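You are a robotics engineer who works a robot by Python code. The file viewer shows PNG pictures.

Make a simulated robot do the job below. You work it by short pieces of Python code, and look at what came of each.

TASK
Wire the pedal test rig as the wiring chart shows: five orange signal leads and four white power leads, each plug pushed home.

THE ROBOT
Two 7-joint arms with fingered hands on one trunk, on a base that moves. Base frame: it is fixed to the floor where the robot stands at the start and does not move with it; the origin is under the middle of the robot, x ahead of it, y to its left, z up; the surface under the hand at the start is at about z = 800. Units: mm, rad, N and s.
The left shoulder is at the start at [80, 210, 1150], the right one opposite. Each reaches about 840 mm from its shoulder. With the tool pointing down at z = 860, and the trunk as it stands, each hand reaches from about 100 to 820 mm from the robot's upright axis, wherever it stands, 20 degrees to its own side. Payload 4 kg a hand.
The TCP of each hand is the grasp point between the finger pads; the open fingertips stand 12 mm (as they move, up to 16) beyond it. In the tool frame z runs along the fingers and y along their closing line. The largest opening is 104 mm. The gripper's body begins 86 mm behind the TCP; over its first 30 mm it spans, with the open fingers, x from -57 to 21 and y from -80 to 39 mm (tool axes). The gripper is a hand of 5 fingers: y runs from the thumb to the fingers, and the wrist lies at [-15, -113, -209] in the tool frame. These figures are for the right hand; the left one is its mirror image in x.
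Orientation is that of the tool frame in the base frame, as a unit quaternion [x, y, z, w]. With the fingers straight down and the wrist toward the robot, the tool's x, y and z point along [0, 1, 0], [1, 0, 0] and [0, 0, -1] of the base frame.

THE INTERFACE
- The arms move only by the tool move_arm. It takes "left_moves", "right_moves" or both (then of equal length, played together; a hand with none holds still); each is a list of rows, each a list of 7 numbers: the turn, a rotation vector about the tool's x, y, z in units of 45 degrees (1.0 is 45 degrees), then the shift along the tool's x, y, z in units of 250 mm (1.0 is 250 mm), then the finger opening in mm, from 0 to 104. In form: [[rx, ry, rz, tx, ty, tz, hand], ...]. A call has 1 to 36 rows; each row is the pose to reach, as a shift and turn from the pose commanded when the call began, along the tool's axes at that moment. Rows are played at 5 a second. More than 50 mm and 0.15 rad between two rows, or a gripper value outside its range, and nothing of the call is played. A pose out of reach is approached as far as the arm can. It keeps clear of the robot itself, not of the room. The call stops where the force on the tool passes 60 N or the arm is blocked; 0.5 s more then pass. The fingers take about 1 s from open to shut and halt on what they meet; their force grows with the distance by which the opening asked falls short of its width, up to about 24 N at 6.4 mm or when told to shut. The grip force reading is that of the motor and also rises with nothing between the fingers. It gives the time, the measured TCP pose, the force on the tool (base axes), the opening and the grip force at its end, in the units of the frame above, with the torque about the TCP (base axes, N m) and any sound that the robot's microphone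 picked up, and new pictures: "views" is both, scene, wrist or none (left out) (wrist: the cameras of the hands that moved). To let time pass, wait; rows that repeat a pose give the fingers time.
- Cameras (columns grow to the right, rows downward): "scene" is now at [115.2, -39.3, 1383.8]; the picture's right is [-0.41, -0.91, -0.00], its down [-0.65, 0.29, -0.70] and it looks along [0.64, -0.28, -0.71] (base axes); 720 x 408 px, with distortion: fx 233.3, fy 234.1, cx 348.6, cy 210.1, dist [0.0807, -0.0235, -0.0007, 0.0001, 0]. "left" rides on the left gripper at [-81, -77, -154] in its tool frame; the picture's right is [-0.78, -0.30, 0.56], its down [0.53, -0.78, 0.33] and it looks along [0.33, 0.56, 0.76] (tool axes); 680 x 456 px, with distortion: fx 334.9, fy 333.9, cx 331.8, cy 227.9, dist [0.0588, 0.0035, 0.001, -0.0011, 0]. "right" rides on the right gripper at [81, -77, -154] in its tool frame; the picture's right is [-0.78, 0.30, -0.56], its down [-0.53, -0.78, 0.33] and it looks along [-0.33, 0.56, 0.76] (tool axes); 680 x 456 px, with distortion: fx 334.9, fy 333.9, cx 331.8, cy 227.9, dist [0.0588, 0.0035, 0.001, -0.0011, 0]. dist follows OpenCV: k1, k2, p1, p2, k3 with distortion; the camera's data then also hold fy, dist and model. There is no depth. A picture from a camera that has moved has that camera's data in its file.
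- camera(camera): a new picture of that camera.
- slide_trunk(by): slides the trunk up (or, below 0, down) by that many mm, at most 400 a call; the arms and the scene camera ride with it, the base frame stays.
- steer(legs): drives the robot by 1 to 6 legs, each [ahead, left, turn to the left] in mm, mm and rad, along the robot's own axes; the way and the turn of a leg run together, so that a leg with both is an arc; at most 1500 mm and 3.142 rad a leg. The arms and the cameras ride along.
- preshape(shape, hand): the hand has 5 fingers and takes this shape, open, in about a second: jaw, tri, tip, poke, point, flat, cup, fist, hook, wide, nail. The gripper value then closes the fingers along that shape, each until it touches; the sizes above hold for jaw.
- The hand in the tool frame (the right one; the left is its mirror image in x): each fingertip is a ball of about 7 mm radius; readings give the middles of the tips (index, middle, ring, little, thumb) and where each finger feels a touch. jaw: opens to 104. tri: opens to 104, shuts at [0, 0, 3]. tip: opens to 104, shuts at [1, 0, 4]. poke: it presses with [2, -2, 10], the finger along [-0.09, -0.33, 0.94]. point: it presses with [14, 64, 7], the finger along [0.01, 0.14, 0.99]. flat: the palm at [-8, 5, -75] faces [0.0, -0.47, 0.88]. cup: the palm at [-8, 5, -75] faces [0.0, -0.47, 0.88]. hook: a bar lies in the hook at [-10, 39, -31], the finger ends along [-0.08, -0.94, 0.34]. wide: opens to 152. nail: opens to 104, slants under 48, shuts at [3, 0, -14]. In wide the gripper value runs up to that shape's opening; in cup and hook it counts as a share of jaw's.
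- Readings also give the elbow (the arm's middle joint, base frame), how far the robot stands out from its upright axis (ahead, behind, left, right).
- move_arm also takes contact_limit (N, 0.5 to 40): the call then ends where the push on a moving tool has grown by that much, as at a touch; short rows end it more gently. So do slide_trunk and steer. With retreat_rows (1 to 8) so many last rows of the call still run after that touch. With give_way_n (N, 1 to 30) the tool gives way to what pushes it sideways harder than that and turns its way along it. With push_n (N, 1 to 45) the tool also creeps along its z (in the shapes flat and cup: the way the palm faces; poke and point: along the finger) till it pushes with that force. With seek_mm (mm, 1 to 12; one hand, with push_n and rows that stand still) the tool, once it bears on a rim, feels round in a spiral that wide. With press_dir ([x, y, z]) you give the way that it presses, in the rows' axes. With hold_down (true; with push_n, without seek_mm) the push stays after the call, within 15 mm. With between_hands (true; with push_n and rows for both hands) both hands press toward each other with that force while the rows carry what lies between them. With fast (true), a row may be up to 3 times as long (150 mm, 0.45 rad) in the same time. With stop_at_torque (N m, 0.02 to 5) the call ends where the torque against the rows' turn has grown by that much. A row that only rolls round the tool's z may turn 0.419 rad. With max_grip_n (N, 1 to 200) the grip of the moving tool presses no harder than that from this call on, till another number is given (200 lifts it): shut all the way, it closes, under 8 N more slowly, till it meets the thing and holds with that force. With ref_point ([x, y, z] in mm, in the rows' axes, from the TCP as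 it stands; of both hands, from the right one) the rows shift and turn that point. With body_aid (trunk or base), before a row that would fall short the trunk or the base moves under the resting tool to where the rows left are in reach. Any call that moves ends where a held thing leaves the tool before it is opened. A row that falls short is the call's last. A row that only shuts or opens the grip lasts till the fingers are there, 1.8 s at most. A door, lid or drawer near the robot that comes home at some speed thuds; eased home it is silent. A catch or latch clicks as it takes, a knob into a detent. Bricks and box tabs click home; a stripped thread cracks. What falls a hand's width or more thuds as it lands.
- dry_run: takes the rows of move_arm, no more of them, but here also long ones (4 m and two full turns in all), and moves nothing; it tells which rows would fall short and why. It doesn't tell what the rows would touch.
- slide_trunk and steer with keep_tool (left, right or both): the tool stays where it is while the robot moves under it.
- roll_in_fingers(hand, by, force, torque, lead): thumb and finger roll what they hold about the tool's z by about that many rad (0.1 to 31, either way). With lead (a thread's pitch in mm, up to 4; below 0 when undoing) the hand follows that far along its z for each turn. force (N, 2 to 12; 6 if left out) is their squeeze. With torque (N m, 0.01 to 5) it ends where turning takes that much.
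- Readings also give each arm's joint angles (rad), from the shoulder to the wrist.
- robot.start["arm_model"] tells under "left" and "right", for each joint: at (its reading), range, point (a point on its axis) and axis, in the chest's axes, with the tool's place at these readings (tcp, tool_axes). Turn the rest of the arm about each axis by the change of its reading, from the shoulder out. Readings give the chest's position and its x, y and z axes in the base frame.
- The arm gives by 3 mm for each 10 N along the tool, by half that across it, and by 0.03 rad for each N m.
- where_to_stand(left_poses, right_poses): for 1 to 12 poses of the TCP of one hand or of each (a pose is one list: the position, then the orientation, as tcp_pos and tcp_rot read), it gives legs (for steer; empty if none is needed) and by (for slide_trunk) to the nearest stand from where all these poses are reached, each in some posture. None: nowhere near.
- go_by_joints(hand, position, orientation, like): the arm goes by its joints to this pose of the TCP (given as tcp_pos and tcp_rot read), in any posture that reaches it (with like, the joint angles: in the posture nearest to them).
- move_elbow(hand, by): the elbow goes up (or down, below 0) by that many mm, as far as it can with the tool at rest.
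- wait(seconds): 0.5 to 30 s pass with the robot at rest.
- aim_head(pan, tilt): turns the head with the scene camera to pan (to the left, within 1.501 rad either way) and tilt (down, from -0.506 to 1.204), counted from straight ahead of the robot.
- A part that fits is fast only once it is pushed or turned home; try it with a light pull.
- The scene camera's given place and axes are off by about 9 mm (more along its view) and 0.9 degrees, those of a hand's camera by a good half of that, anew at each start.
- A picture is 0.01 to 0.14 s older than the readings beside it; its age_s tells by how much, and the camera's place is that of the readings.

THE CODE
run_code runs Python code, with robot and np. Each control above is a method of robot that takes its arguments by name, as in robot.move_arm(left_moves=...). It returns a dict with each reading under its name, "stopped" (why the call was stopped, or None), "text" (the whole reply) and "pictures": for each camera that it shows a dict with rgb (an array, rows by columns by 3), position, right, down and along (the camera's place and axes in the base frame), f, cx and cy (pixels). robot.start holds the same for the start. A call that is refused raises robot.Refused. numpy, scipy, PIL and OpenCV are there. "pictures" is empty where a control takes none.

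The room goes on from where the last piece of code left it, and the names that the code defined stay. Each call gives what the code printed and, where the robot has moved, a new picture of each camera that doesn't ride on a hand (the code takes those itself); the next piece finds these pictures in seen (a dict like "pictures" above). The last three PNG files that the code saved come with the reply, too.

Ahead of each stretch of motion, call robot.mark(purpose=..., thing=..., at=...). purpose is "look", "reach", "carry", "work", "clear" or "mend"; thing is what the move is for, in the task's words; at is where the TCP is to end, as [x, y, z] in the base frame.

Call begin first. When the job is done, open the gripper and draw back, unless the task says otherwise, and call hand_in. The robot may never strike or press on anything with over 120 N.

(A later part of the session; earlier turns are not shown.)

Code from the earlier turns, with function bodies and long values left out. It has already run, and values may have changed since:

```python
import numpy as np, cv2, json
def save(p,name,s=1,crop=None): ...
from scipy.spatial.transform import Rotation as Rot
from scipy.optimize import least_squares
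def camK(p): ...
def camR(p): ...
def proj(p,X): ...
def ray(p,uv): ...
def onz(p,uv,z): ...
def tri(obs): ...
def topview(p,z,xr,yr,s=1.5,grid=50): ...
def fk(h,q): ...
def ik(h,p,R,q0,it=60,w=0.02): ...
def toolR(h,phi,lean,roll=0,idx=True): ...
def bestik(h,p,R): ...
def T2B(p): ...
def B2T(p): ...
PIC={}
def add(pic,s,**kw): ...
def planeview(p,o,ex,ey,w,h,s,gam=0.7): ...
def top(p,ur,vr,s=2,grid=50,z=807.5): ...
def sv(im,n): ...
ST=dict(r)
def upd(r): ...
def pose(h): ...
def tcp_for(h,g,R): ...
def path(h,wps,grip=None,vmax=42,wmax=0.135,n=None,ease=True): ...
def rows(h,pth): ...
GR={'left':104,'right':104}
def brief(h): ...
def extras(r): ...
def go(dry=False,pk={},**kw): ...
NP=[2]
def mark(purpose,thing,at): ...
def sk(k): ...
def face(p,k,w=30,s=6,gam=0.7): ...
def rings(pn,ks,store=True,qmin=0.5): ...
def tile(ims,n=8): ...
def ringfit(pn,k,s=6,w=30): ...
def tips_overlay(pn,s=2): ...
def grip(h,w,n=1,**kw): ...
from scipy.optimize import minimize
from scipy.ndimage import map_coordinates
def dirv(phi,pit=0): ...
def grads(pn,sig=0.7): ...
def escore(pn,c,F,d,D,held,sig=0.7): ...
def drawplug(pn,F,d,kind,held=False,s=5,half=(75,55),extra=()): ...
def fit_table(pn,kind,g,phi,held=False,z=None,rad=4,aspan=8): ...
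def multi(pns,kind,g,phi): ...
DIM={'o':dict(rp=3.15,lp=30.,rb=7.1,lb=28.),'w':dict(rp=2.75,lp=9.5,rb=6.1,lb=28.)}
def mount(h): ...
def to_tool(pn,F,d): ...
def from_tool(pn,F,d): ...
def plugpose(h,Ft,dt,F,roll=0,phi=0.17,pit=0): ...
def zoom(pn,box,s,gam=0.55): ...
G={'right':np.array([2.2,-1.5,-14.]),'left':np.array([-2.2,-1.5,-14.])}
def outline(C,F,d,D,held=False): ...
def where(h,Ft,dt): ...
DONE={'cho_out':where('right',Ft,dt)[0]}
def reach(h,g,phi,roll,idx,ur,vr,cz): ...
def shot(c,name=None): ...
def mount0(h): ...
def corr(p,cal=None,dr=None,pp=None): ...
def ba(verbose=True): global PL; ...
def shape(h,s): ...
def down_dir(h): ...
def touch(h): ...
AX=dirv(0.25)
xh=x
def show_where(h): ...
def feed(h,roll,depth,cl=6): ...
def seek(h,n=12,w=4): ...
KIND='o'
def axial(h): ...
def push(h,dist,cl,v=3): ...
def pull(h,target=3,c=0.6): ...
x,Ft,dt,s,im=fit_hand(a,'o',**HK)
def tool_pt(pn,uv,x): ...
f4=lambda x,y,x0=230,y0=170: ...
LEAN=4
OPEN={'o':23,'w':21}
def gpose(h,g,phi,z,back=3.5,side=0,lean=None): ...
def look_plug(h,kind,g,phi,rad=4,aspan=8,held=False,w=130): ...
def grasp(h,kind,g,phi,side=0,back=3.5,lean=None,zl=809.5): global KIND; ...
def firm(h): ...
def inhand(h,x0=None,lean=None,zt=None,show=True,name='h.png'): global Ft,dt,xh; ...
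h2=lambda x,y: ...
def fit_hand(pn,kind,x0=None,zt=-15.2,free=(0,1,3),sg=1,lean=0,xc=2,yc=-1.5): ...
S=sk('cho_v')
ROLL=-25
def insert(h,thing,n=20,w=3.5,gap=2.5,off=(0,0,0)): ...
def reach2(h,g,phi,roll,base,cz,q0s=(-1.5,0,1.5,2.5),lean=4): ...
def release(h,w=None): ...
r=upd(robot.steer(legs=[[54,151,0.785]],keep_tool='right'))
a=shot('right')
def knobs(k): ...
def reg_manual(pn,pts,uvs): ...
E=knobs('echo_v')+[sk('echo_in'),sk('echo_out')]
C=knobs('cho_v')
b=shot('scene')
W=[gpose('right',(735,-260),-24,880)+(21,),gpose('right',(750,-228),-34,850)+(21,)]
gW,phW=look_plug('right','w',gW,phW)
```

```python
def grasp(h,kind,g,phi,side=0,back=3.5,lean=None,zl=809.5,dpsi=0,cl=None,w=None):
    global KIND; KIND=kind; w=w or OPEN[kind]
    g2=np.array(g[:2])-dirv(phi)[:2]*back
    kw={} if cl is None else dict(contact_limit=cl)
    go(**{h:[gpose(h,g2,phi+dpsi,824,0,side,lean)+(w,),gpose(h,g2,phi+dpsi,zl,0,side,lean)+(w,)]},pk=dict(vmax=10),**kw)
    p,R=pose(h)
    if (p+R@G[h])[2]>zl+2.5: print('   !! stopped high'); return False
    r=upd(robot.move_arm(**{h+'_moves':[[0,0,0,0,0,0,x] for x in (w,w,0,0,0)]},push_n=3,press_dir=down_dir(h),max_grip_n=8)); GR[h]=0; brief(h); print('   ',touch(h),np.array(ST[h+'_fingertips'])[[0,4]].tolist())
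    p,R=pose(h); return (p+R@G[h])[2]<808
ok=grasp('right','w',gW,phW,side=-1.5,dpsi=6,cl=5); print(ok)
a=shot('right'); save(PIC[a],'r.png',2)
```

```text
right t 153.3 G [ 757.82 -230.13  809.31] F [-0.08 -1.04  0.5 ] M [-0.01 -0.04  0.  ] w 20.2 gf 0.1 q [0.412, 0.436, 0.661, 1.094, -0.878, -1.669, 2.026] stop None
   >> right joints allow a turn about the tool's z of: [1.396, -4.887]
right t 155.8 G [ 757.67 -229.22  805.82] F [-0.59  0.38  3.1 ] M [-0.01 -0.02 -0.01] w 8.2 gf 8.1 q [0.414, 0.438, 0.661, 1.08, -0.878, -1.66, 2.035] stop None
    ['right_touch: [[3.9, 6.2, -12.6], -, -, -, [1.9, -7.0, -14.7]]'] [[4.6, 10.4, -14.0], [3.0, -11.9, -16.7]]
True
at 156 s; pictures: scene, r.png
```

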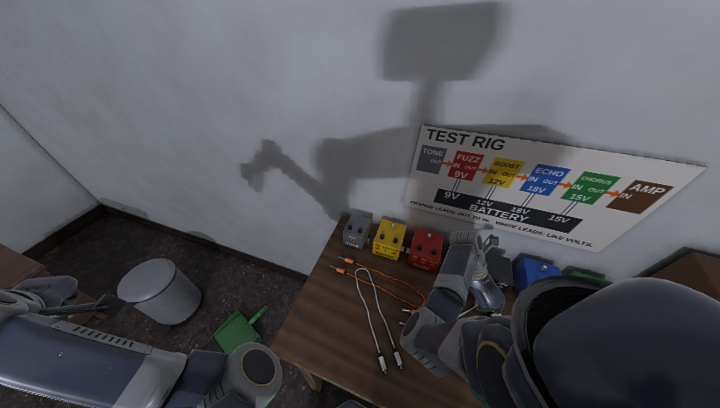

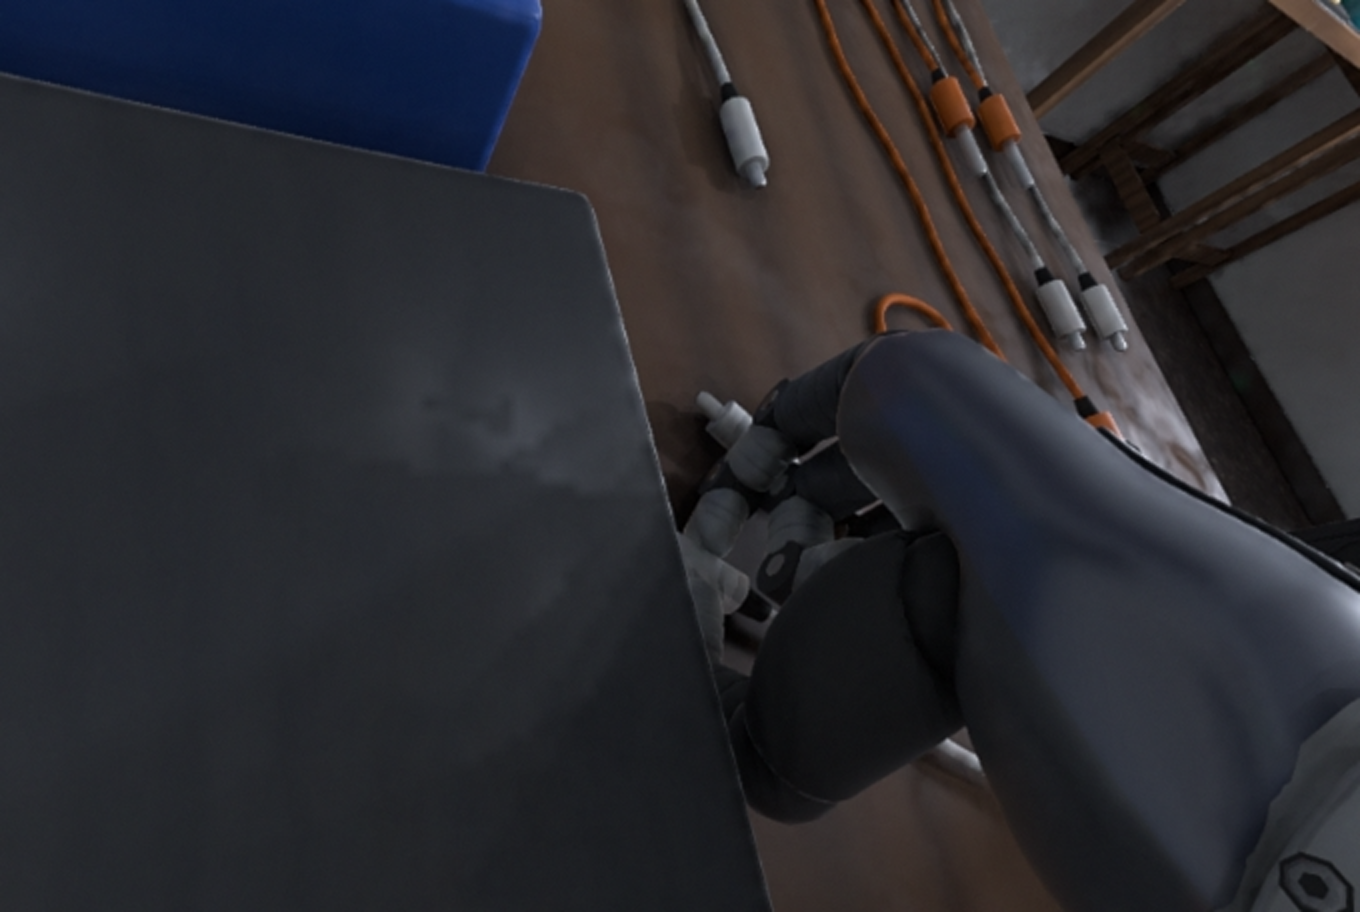

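```python
def nominal(h,back=3.5,yaw=0,lean=None):
    global Ft,dt,xh
    a=np.radians(LEAN if lean is None else lean); L=np.array([[np.cos(a),0,-np.sin(a)],[0,1,0],[np.sin(a),0,np.cos(a)]])
    xh=np.array([14+back,0,0,yaw,0.]); Ft=np.array([2,-1.5,-15.2 if KIND=='o' else -14.4])+L@xh[:3]; dt=L@dirv(yaw)
def carry(h,k,roll,via,thing,lift=22,stand=None,dry=False,vmax=28):
    global S,ROLL
    S=sk(k); ROLL=roll; p0,R0=pose(h)
    stand=stand or DIM[KIND]['lp']+27
    W=([(p0+[0,0,lift],R0,0)] if lift else [])+[plugpose(h,Ft,dt,v[:3],v[4],v[3])+(0,) for v in via]+[plugpose(h,Ft,dt,S-AX*stand+[0,0,3],ROLL)+(0,)]
    pk=dict(vmax=vmax,wmax=0.125)
    pt=path(h,W+[plugpose(h,Ft,dt,S+AX*8,ROLL)+(0,)],vmax=45,wmax=0.14)
    t=robot.dry_run(**{h+'_moves':rows(h,pt)})['text'].split('\n')[0] if len(pt)<=36 else 'too long to test'
    if 'every row is in reach' not in t or dry: print('DRY:',t); return False
    mark("carry",thing,plugpose(h,Ft,dt,S,ROLL)[0])
    r=go(**{h:W},pk=pk)
    if r['stopped']: return False
    a,im=inhand(h,None,show=False); show_where(h)
    big=zoom(a,(0,0,680,456),1.6,0.7); pad=np.zeros((big.shape[0],im.shape[1],3),np.uint8); pad[:im.shape[0]]=im
    sv(np.hstack([big,pad]),'r.png'); return True
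firm('right'); nominal('right')
carry('right','echo_v',0,[(720,-255,850,-32,0),(690,-330,850,-20,0),(715,-378,848,-4,0)],"white power lead, first plug to Echo 18V")
```

```text
right t 156.6 G [ 758.15 -229.53  805.72] F [ 0.44 -0.62  3.1 ] M [-0.08  0.01  0.01] w 6.5 gf 24.6 q [0.415, 0.438, 0.661, 1.08, -0.88, -1.658, 2.035] stop None
    ['right_touch: [[3.0, 5.1, -13.0], -, -, -, [1.8, -7.6, -14.6]]'] [[5.3, 9.6, -14.2], [0.8, -10.6, -16.4]]
right t 159.6 G [ 749.89 -378.96  844.53] F [-0.31  0.96  0.1 ] M [ 0.01 -0.04  0.04] w 5.8 gf 24.0 q [0.667, 0.321, 0.791, 1.375, -0.723, -1.18, 1.038] stop None
   >> right_touch: [[3.6, 4.9, -13.9], -, -, -, [3.1, -7.4, -15.2]] | right joints allow a turn about the tool's z of: [2.094, -3.84]
right64 in hand [16.88  0.91  0.    2.39  0.  ] score 0.40
   F-S [-37.58  -1.31   2.13] yaw -2.7 pitch 0.1
at 160 s; pictures: scene, r.png
```

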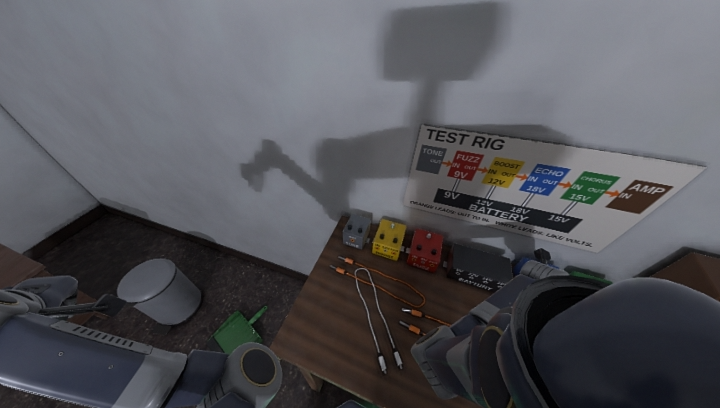

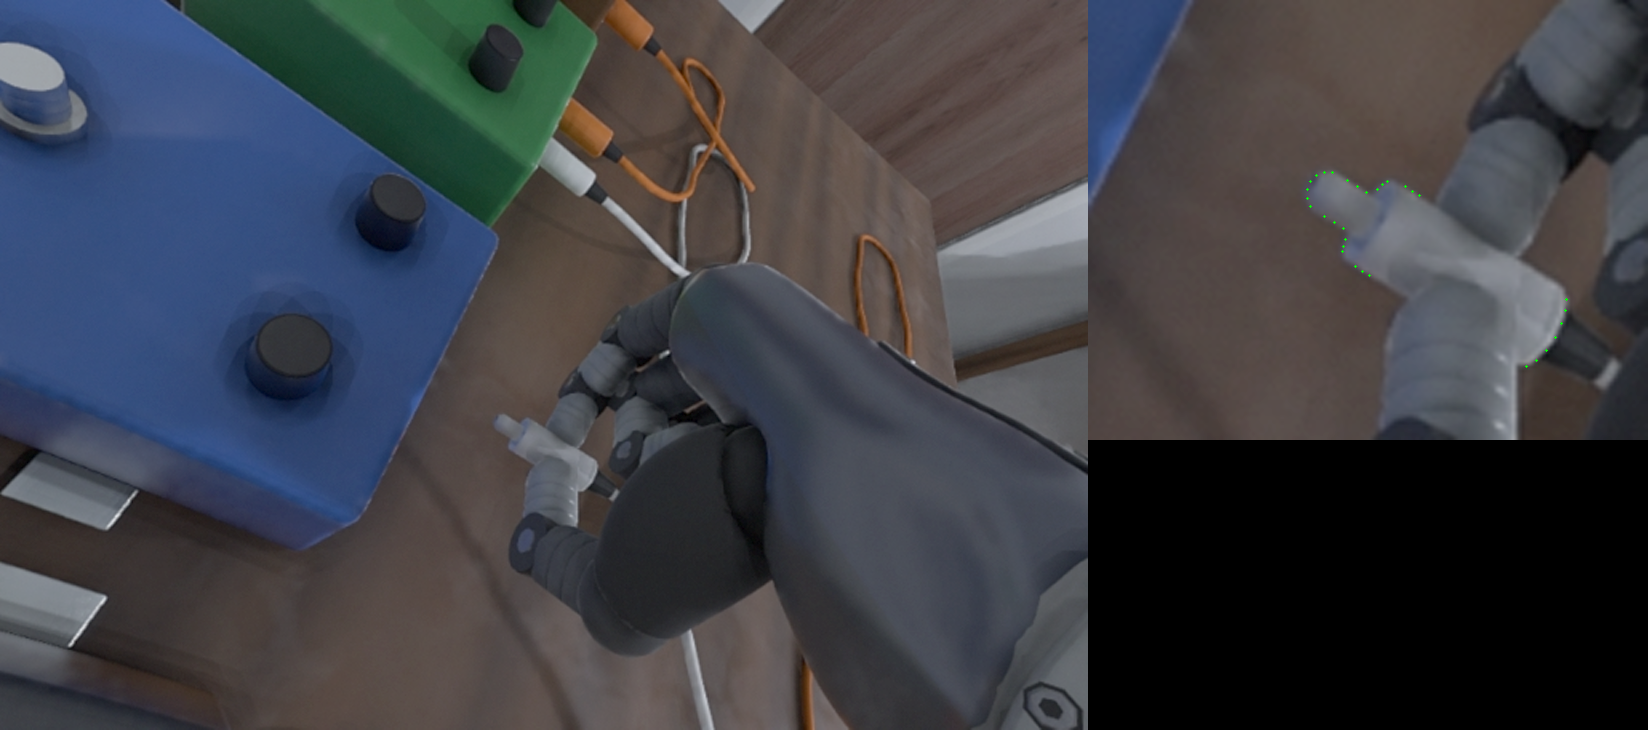

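```python
def seat(h,thing,key,**kw):
    sn=insert(h,thing,**kw); print('SNAP' if sn else 'no snap')
    if sn: pull(h,3,0.55); DONE[key]=1
    a=shot(h); sv(zoom(a,(0,0,680,456),1.5,0.7),'r.png'); return sn
seat('right','white plug into Echo 18V','echo_v')
```

```text
right t 161.3 G [ 775.66 -379.85  842.01] F [ 0.05 -0.71 -0.9 ] M [ 0.02 -0.02  0.02] w 5.7 gf 23.7 q [0.696, 0.382, 0.77, 1.295, -0.757, -1.134, 1.016] stop None
   >> right_touch: [[3.1, 5.5, -13.2], -, -, -, [2.9, -7.0, -14.6]] | right joints allow a turn about the tool's z of: [1.745, -3.142]
   F-S [-11.77  -1.33  -0.44] yaw 0.3 pitch -0.1
right t 169.1 G [ 786.58 -380.56  843.16] F [-7.14  1.32  0.1 ] M [-0.04 -0.1   0.01] w 5.4 gf 24.4 q [0.689, 0.346, 0.789, 1.319, -0.667, -1.035, 1.058] stop stopped in row 3 (right hand): it sank and bears again, or is held from two sides; the commanded pose is now the measured one
   >> left_mean force: [-0.06, -0.07, 0.0] | right_mean force: [-10.2, 2.22, -0.36] | right_touch: [[1.9, 5.2, -13.3], -, -, -, [-0.4, -6.3, -14.2]] | right joints allow a turn about the tool's z of: [2.094, -3.316] | the right tool went since the first touch: [6.2, -2.0, 0.4] | stopped in row 3 (right hand): it sank and bears again, or is held from two sides; the commanded pose is now the measured one
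   F-S [-1.06 -2.16  2.93] yaw -0.1 pitch 7.6
no snap
at 169 s; pictures: scene, r.png
```

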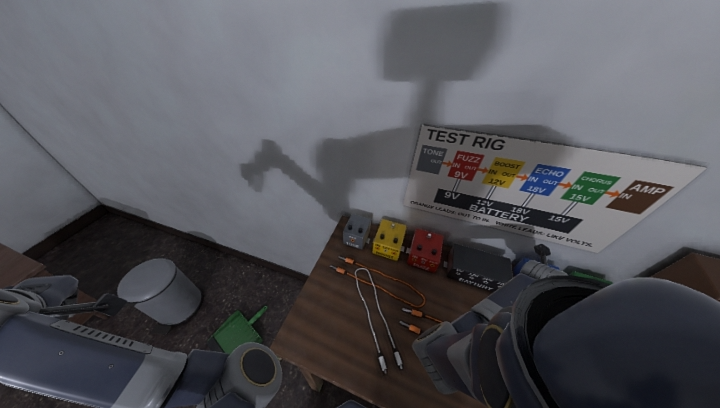

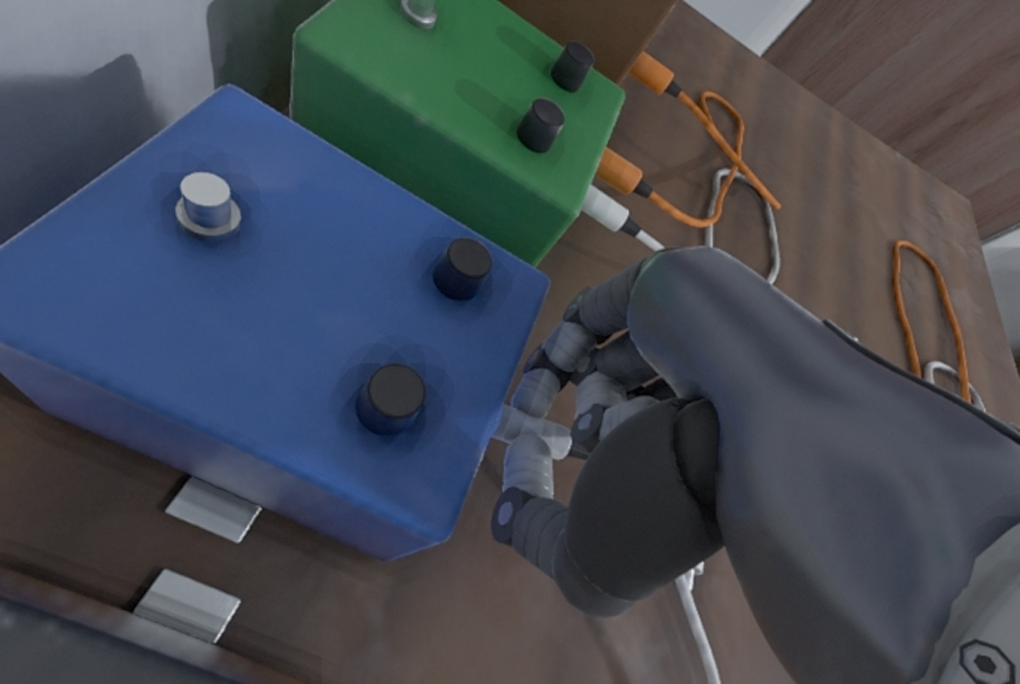

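```python
a='right%d'%(NP[0]-1)
sv(np.hstack([zoom('right64',(290,220,420,350),6,0.7),zoom(a,(290,220,420,350),6,0.7)]),'a.png')
print(ST['right_fingertips'])
h16=lambda x,y:((x+.5)/1.6-.5,(y+.5)/1.6-.5); h15=lambda x,y:((x+.5)/1.5-.5,(y+.5)/1.5-.5)
print(reg_manual('right64',knobs('echo_v'),[h16(294,345),h16(398,199)]),reg_manual(a,knobs('echo_v'),[h15(397,391),h15(468,259)]))
```

```text
[[5.3, 9.6, -14.2], [-8.6, -1.7, -59.4], [-25.2, -3.7, -65.6], [-37.2, -5.4, -71.2], [-1.0, -10.7, -15.7]]
(array([ 1.4 ,  1.29, -0.39]), array([ 0.06,  0.03, -0.07, -0.04])) (array([ 1.01,  1.33, -1.21]), array([-0.43, -0.24,  0.54,  0.28]))
at 169 s; pictures: a.png
```

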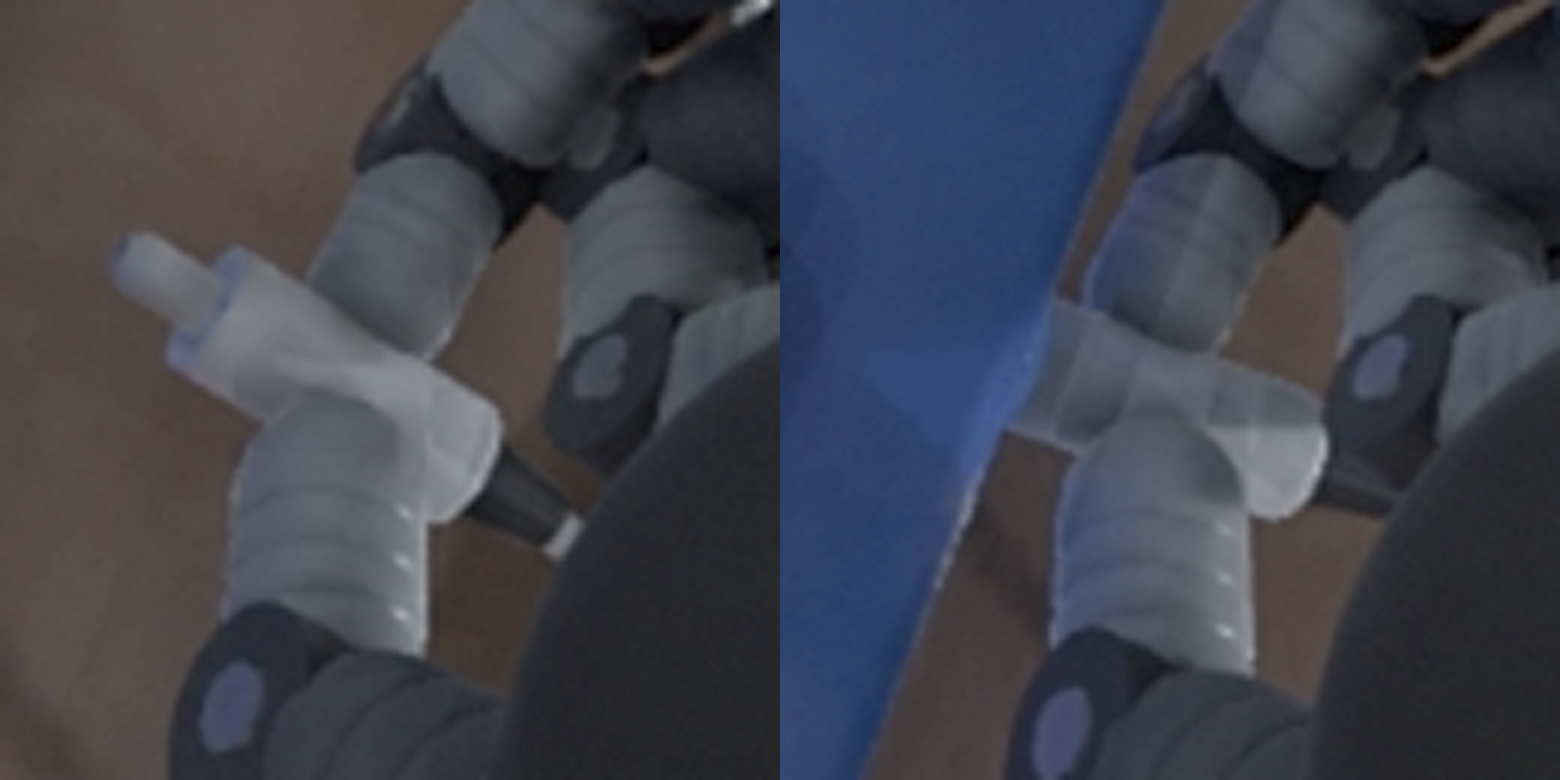

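```python
def turn_about(h,piv,rv,shift):
    p0,R0=pose(h); Q=Rot.from_rotvec(np.radians(rv)).as_matrix(); c=p0+R0@piv
    return (c+np.array(shift,float)+Q@(p0-c),Q@R0,0)
go(right=[turn_about('right',G['right'],[0,3,-5],[-2,3.2,-0.8])],pk=dict(vmax=1.5)); show_where('right')
a=shot('right'); im1=zoom(a,(290,220,420,350),6,0.7)
sn=push('right',12,18,v=2); print(sn)
a=shot('right'); sv(np.hstack([im1,zoom(a,(290,220,420,350),6,0.7)]),'a.png')
```

```text
right t 170.2 G [ 786.43 -379.45  841.67] F [-4.84 -0.33  0.6 ] M [ 0.01 -0.08  0.03] w 5.5 gf 24.2 q [0.681, 0.394, 0.784, 1.274, -0.775, -1.11, 1.152] stop None
   >> right_touch: [[3.0, 5.6, -12.8], -, -, -, [0.7, -5.9, -14.2]] | right joints allow a turn about the tool's z of: [1.745, -3.316]
   F-S [-1.18 -2.41  0.66] yaw -4.8 pitch 4.9
right t 172.3 G [ 790.26 -380.16  842.67] F [-16.4   -1.29   1.1 ] M [ 0.03 -0.25 -0.06] w 5.5 gf 24.1 q [0.695, 0.422, 0.78, 1.237, -0.801, -1.108, 1.166] stop None
   >> right_touch: [[2.8, 4.9, -12.5], -, -, -, [-0.4, -6.4, -13.1]] | right joints allow a turn about the tool's z of: [1.571, -3.142]
   F-S [ 2.65 -3.28  1.57] yaw -5.4 pitch 4.6
False
at 172 s; pictures: scene, a.png
```

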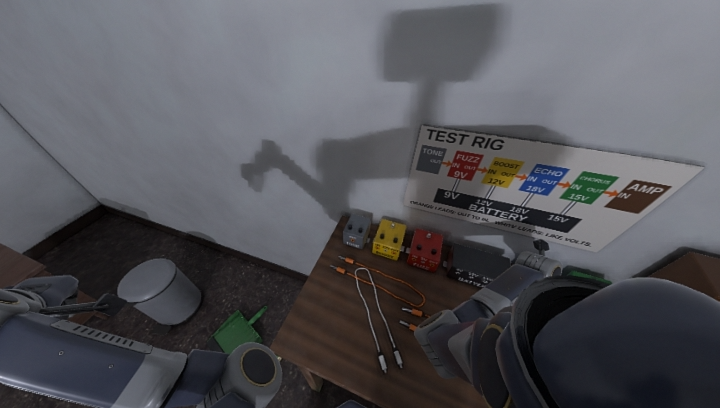

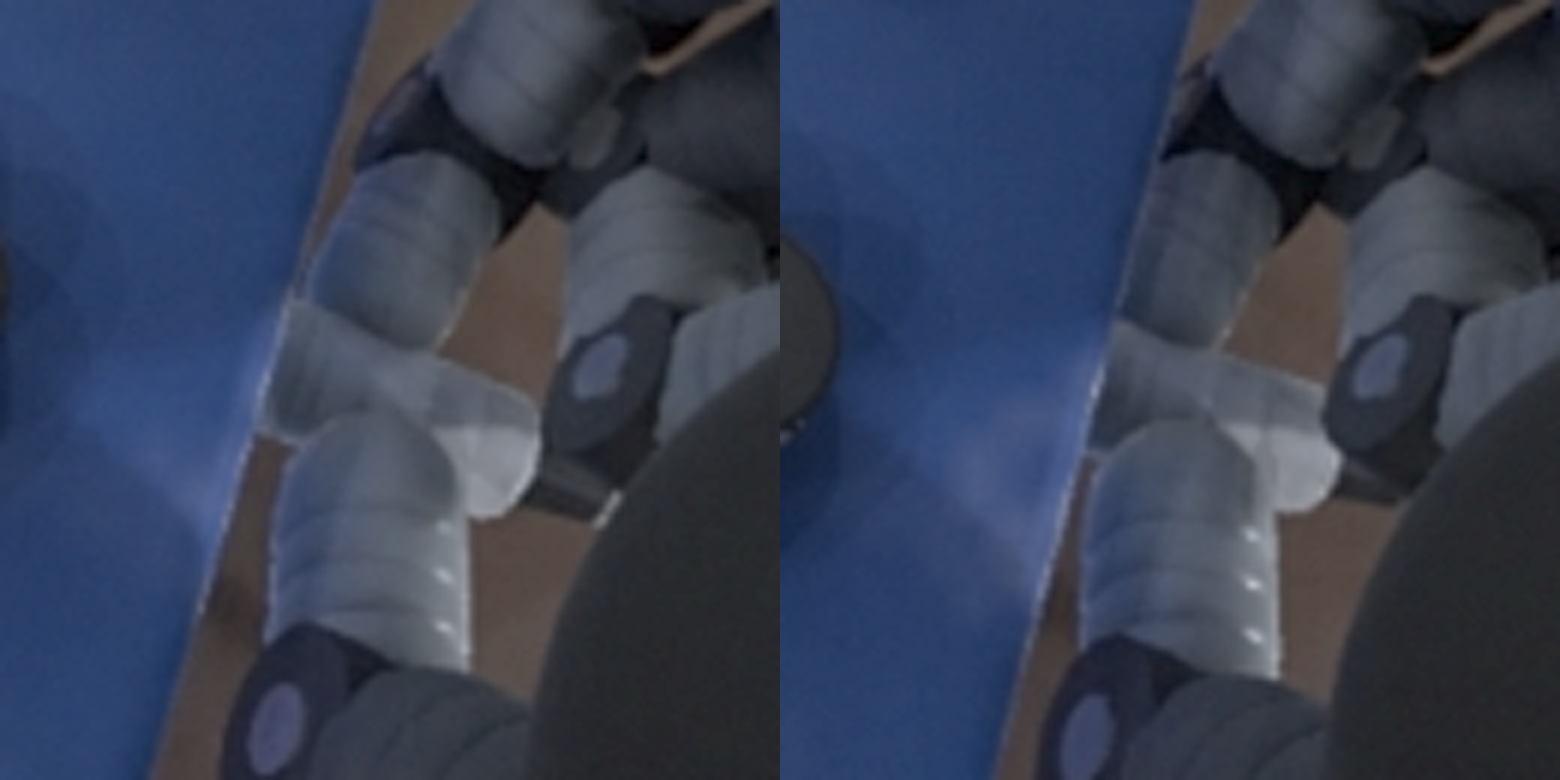

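```python
def circ_score(pn,c,C,r,sig=0.7,n=36,arc=None):
    t=np.linspace(0,2*np.pi,n,endpoint=False); e=np.c_[np.cos(t),np.sin(t),0*t]
    uv=proj(c,T2B(np.r_[C+r*e,C+(r+1)*e])); A=uv[:n]; N=uv[n:]-A; N/=np.linalg.norm(N,axis=1,keepdims=True)+1e-9
    gx,gy=grads(pn,sig); s=0
    for ch in range(3): s=s+(map_coordinates(gx[...,ch],[A[:,1],A[:,0]],order=1)*N[:,0]+map_coordinates(gy[...,ch],[A[:,1],A[:,0]],order=1)*N[:,1])**2
    return float(np.mean((s+1e-6)**0.3))
RK=6.6
def reg_knobs(pn,ks,fitr=False):
    c=corr(PIC[pn]); Ks=[x for k in ks for x in knobs(k)]
    Ks=[K for K in Ks if 12<proj(c,T2B(K))[0]<668 and 12<proj(c,T2B(K))[1]<444]
    f=lambda t,sig:-np.mean([circ_score(pn,c,K+t[:3],t[3] if fitr else RK,sig) for K in Ks])+0.0003*(t[:3]@t[:3])
    st=[np.array([a,b,z,RK][:4 if fitr else 3]) for a in np.arange(-2,4.1,1) for b in np.arange(-3,3.1,1) for z in np.arange(-3.5,2.1,1.5)]
    sc=[f(x,1.2) for x in st]; best=None
    for i in np.argsort(sc)[:3]:
        x=st[i]; r=minimize(f,x,args=(0.7,),method='Nelder-Mead',options=dict(initial_simplex=np.vstack([x,x+0.5*np.eye(len(x))]),xatol=.02,fatol=1e-5))
        if best is None or r.fun<best.fun: best=r
    return best.x,-best.fun,len(Ks)
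for pn,k in [('right64','echo_v'),('right65','echo_v'),('right23','cho_v'),('right56','cho_v'),(a,'echo_v')]: print(pn,reg_knobs(pn,[k],True))
t,_,_=reg_knobs(a,['echo_v'],True); Sa=S+t[:3]
sv(np.hstack([drawplug(a,Sa,AX,'w',s=6,half=(70,55)),drawplug('right65',S+reg_knobs('right65',['echo_v'],True)[0][:3],AX,'w',s=6,half=(70,55))]),'a.png')
```

```text
right64 (array([ 1.41,  0.66, -0.29,  6.75]), np.float64(0.25827624207179506), 2)
right65 (array([1.18, 1.28, 0.31, 6.7 ]), np.float64(0.25582145982862664), 2)
right23 (array([1.09, 0.19, 0.54, 6.37]), np.float64(0.22496549082932468), 2)
right56 (array([2.14, 1.41, 0.08, 6.53]), np.float64(0.20977962741277234), 2)
right67 (array([0.72, 0.19, 0.7 , 6.67]), np.float64(0.2500062147048406), 2)
at 172 s; pictures: a.png
```

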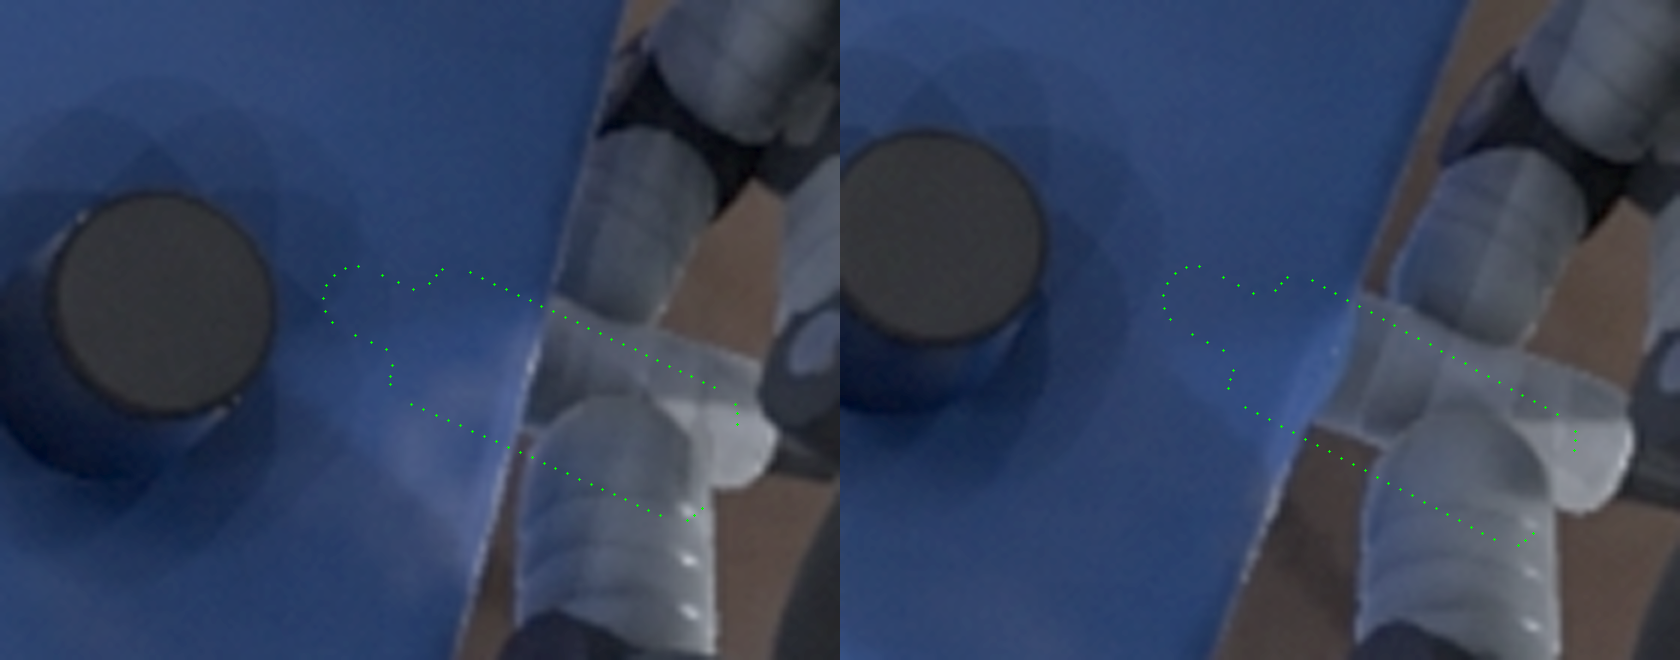

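```python
go(right=[turn_about('right',G['right'],[0,1,-2],[-5,4.2,0])],pk=dict(vmax=1.5)); show_where('right')
a=shot('right'); Sa=S+reg_knobs(a,['echo_v'])[0]; im1=drawplug(a,Sa,AX,'w',s=6,half=(70,55))
sv(im1,'a.png')
```

```text
right t 174.0 G [ 789.15 -376.7   842.57] F [-9.59 -5.35  1.4 ] M [ 0.04 -0.1  -0.1 ] w 5.6 gf 23.9 q [0.682, 0.429, 0.78, 1.236, -0.827, -1.145, 1.206] stop None
   >> right_touch: [[2.7, 6.1, -13.1], -, -, -, [-1.5, -5.1, -14.3]] | right joints allow a turn about the tool's z of: [1.571, -3.316]
   F-S [ 1.47 -0.42  1.23] yaw -7.5 pitch 3.8
at 174 s; pictures: scene, a.png
```

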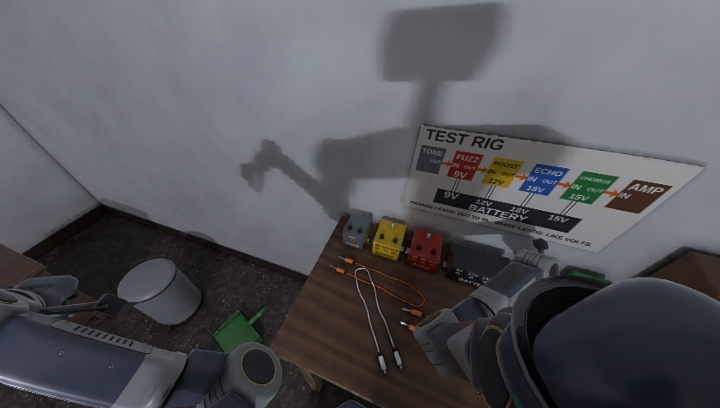

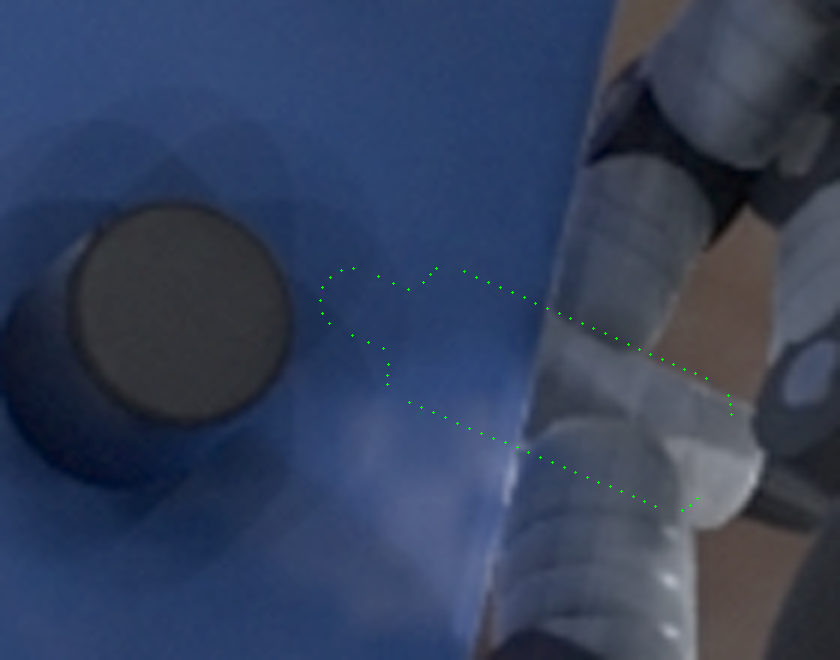

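```python
p0,R0=pose('right')
r=go(right=[(p0+[1,-1.3,0],R0,0),(p0+[9,-1.3,0],R0,0)],pk=dict(vmax=1.6),contact_limit=15); show_where('right')
a=shot('right'); Sa=S+reg_knobs(a,['echo_v'])[0]; sv(drawplug(a,Sa,AX,'w',s=6,half=(70,55)),'a.png')
```

```text
right t 176.0 G [ 792.89 -376.88  841.37] F [-15.08  -1.22   2.2 ] M [ 0.07 -0.22 -0.05] w 5.5 gf 23.9 q [0.696, 0.456, 0.773, 1.201, -0.848, -1.14, 1.211] stop None
   >> right_touch: [[3.2, 6.0, -13.2], -, -, -, [-1.1, -4.6, -14.9]] | right joints allow a turn about the tool's z of: [1.396, -3.142] | heard: snap
   F-S [ 5.22 -0.63 -0.01] yaw -7.6 pitch 3.6
at 176 s; pictures: scene, a.png
```

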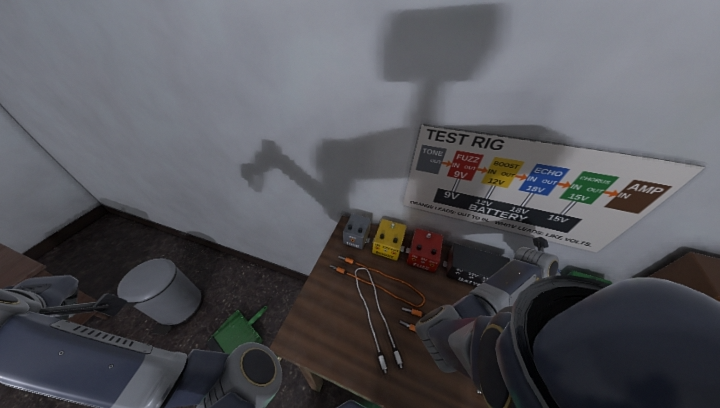

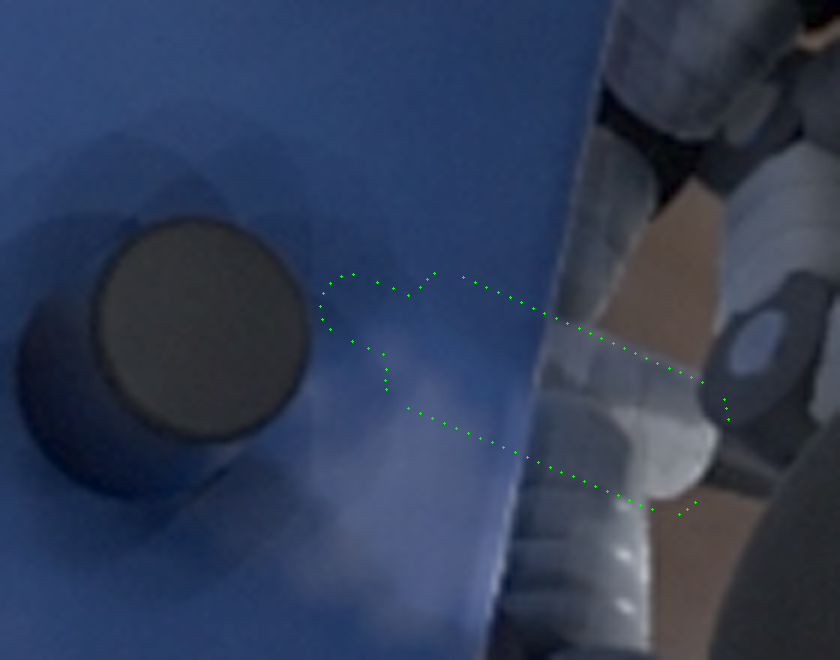

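```python
pull('right',3,0.58); DONE['echo_v']=1
mark("clear","white plug in Echo 18V",[770,-370,860])
w0=release('right')
mark("reach","white power lead, second plug (for Battery 18V)",[728,-261,793])
gW,phW=(730,-263),-47
go(right=[w0,gpose('right',(740,-330),-20,880)+(21,),gpose('right',(715,-262),-42,858)+(21,)],pk=dict(vmax=30))
a=shot('right'); sv(zoom(a,(0,0,680,456),1.5,0.7),'r.png'); sv(top(PIC[a],(560,810),(-450,-130),3,50),'a.png')
```

```text
right t 177.2 G [ 792.53 -376.11  841.58] F [-3.11 -4.05  1.6 ] M [ 0.07 -0.04 -0.02] w 5.5 gf 24.5 q [0.686, 0.435, 0.777, 1.23, -0.829, -1.14, 1.204] stop None
   >> right_touch: [[2.8, 4.9, -12.8], -, -, -, [0.2, -6.0, -14.5]] | right joints allow a turn about the tool's z of: [1.571, -3.316]
   F-S [4.86 0.23 0.29] yaw -7.3 pitch 3.9
right t 179.3 G [ 791.54 -376.12  843.88] F [-0.14  0.17  0.5 ] M [ 0.03 -0.03 -0.03] w 18.5 gf 0.0 q [0.689, 0.436, 0.777, 1.23, -0.827, -1.14, 1.199] stop None
   >> left_mean force: [0.08, -0.04, 0.26] | right_mean force: [-0.36, 0.27, 0.36] | right joints allow a turn about the tool's z of: [1.571, -3.316]
   tips [[2.7, 16.8, -13.2], [2.6, -16.4, -15.1]]
right t 181.4 G [ 713.77 -258.07  856.01] F [ 0.4  -0.43  0.6 ] M [ 0.02  0.01 -0.03] w 20.2 gf 0.0 q [0.312, 0.375, 0.831, 1.367, -0.911, -1.796, 1.897] stop None
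   >> right joints allow a turn about the tool's z of: [1.745, -5.76]
at 181 s; pictures: scene, r.png, a.png
```

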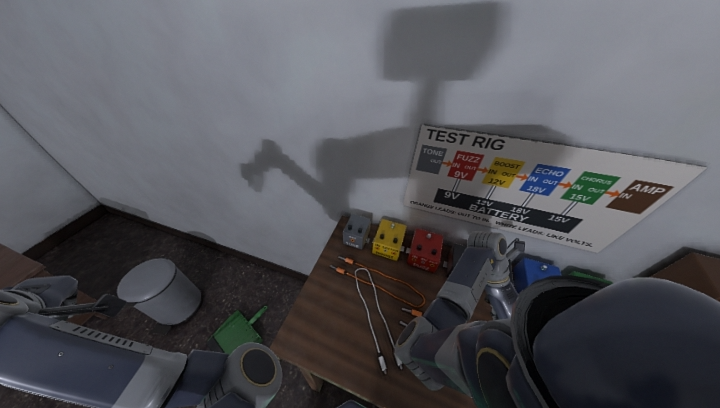

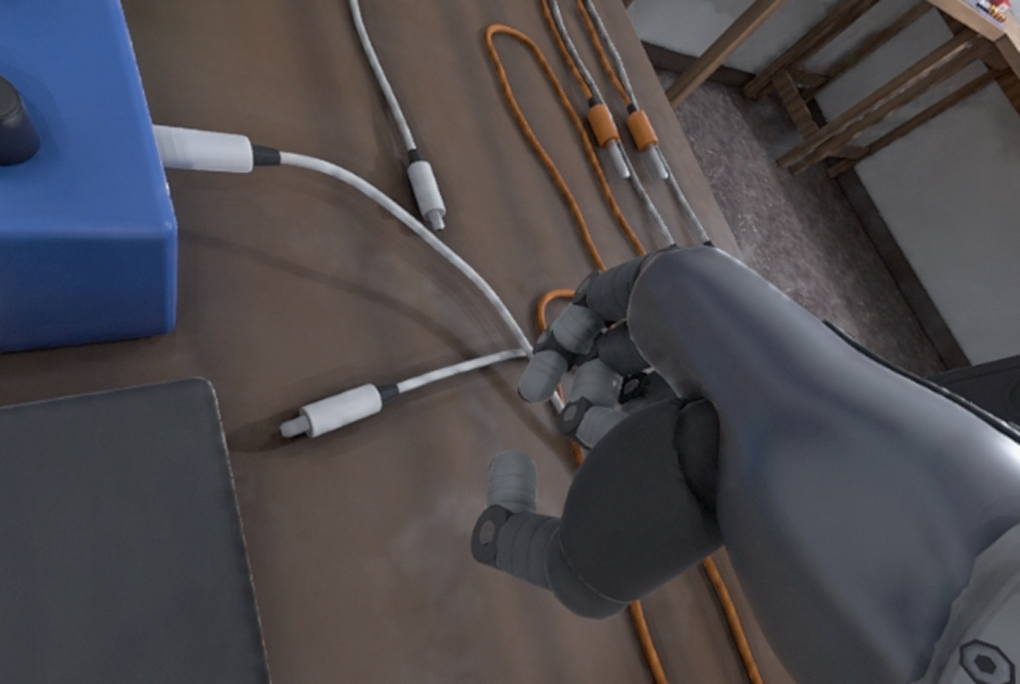

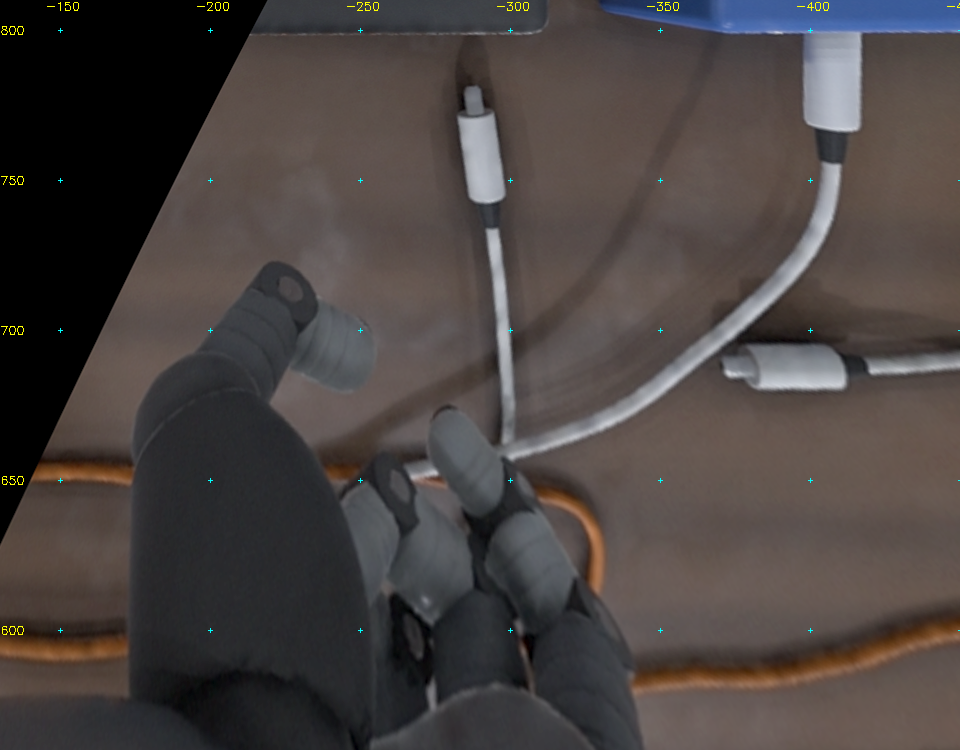

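```python
RK=6.65
def knobs(k):
    c=sk(k); return [c+[31.0,24,41.4],c+[31.0,-24,41.4]]
def register(a,ks):
    t,s,n=reg_knobs(a,ks); print('   reg',t,'score %.2f'%s,n,'knobs'); return t
gW,phW,s=fit_table(a,'w',(758,-290.5),7); print(gW,phW,s)
go(right=[gpose('right',gW,phW,840)+(21,)],pk=dict(vmax=25))
gW,phW=look_plug('right','w',gW[:2],phW,rad=2,aspan=4)
```

```text
[ 757.99 -290.78  806.  ] 8.011165759373819 0.6096673772450639
right t 183.6 G [ 753.86 -293.69  840.33] F [-0.98 -0.21  0.  ] M [0.02 0.   0.  ] w 20.2 gf 0.0 q [0.379, 0.147, 0.759, 1.511, -0.651, -1.272, 1.18] stop None
   >> right joints allow a turn about the tool's z of: [2.443, -3.84]
right71 plug [ 757.61 -291.47  806.  ] phi 8.2 score 0.52
at 184 s; pictures: scene, a.png
```

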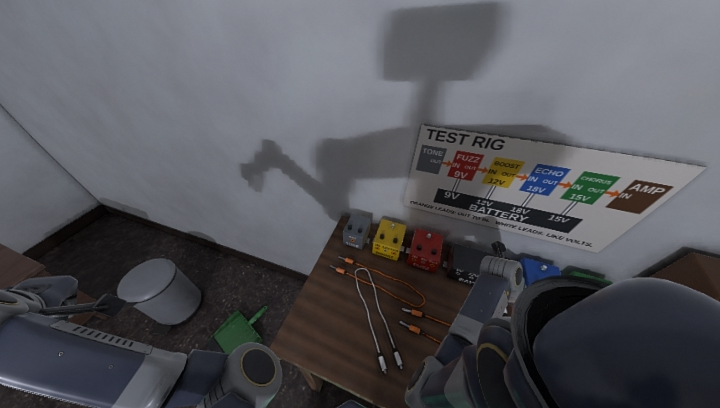

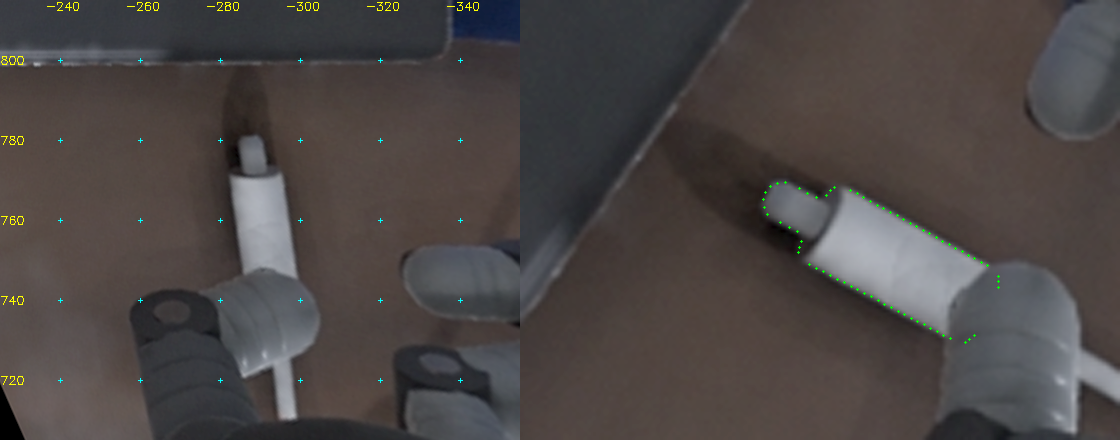

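```python
def carry(h,k,roll,via,thing,lift=22,stand=None,dry=False,vmax=28,ped=None):
    global S,ROLL,APIC
    S=sk(k); ROLL=roll; p0,R0=pose(h)
    stand=stand or DIM[KIND]['lp']+16
    W=([(p0+[0,0,lift],R0,0)] if lift else [])+[plugpose(h,Ft,dt,v[:3],v[4],v[3])+(0,) for v in via]+[plugpose(h,Ft,dt,S-AX*stand+[0,0,0.5],ROLL)+(0,)]
    pk=dict(vmax=vmax,wmax=0.125)
    pt=path(h,W+[plugpose(h,Ft,dt,S+AX*8,ROLL)+(0,)],vmax=45,wmax=0.14)
    t=robot.dry_run(**{h+'_moves':rows(h,pt)})['text'] if len(pt)<=36 else 'too long to test'
    if 'every row is in reach' not in t or dry: print('DRY:',t); return False
    mark("carry",thing,plugpose(h,Ft,dt,S,ROLL)[0])
    r=go(**{h:W},pk=pk)
    if r['stopped']: return False
    return measure(h,ped)
def measure(h,ped):
    global APIC,ERR,REG
    a,im=inhand(h,None,show=False); show_where(h); APIC=a
    REG=register(a,ped) if ped else np.zeros(3)
    F,d=from_tool(a,Ft,dt); Fr=where(h,Ft,dt)[0]
    ERR=REG-(F-Fr)      # where the socket is, in terms of the present pose reading, less the map
    print('   camera-reading',F-Fr,'ERR',ERR)
    big=zoom(a,(0,0,680,456),1.6,0.7); c=corr(PIC[a]); t=np.linspace(0,6.28,24)
    for k in ped or []:
        for K in knobs(k):
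            for q in proj(c,T2B(K+REG+RK*np.c_[np.cos(t),np.sin(t),0*t])):
                if abs(q[0])<2000: cv2.circle(big,(int((q[0]+.5)*1.6),int((q[1]+.5)*1.6)),1,(0,255,0),-1)
    pad=np.zeros((big.shape[0],im.shape[1],3),np.uint8); pad[:im.shape[0]]=im
    sv(np.hstack([big,pad]),'r.png'); return True
ok=grasp('right','w',gW,phW); print(ok)
if ok:
    firm('right'); nominal('right')
    carry('right','bat18',0,[(768,-274,838,3,0)],"white power lead, second plug to Battery 18V",lift=16,vmax=14,ped=['echo_v'])
```

```text
right t 185.1 G [ 754.43 -289.98  808.72] F [-0.07 -0.63 -0.6 ] M [-0.02  0.01 -0.01] w 20.2 gf 0.1 q [0.372, 0.131, 0.752, 1.417, -0.672, -1.19, 1.251] stop None
   >> right joints allow a turn about the tool's z of: [2.269, -3.84]
right t 187.0 G [ 753.82 -290.59  807.72] F [ 0.57 -0.29  2.1 ] M [-0.01 -0.   -0.02] w 7.9 gf 8.1 q [0.374, 0.133, 0.752, 1.408, -0.675, -1.182, 1.257] stop None
    ['right_touch: [[4.0, 6.5, -11.5], -, -, -, [3.5, -6.6, -13.7]]'] [[3.5, 9.9, -14.5], [3.0, -12.3, -16.3]]
True
right t 187.9 G [ 753.96 -290.29  807.82] F [0.29 0.57 3.3 ] M [-0.05 -0.04  0.04] w 6.2 gf 24.0 q [0.374, 0.133, 0.752, 1.408, -0.675, -1.182, 1.257] stop None
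    ['right_touch: [[2.5, 4.6, -13.2], -, -, -, [3.0, -6.6, -15.4]]'] [[4.1, 9.2, -13.4], [1.3, -10.8, -15.9]]
right t 189.5 G [ 761.46 -268.36  842.31] F [-0.05  0.71 -0.1 ] M [-0.    0.05  0.01] w 6.0 gf 23.4 q [0.33, 0.208, 0.728, 1.459, -0.754, -1.389, 1.367] stop None
   >> right_touch: [[2.5, 5.0, -12.8], -, -, -, [2.9, -5.7, -15.0]] | right joints allow a turn about the tool's z of: [2.269, -4.014]
right72 in hand [18.24 -0.68  0.   -4.93  0.  ] score 0.39
   F-S [-24.16   0.57  -0.18] yaw 5.3 pitch -0.2
   reg [0.31 1.09 0.  ] score 0.31 1 knobs
   camera-reading [ 0.84 -0.3  -1.4 ] ERR [-0.53  1.38  1.4 ]
at 190 s; pictures: scene, r.png
```

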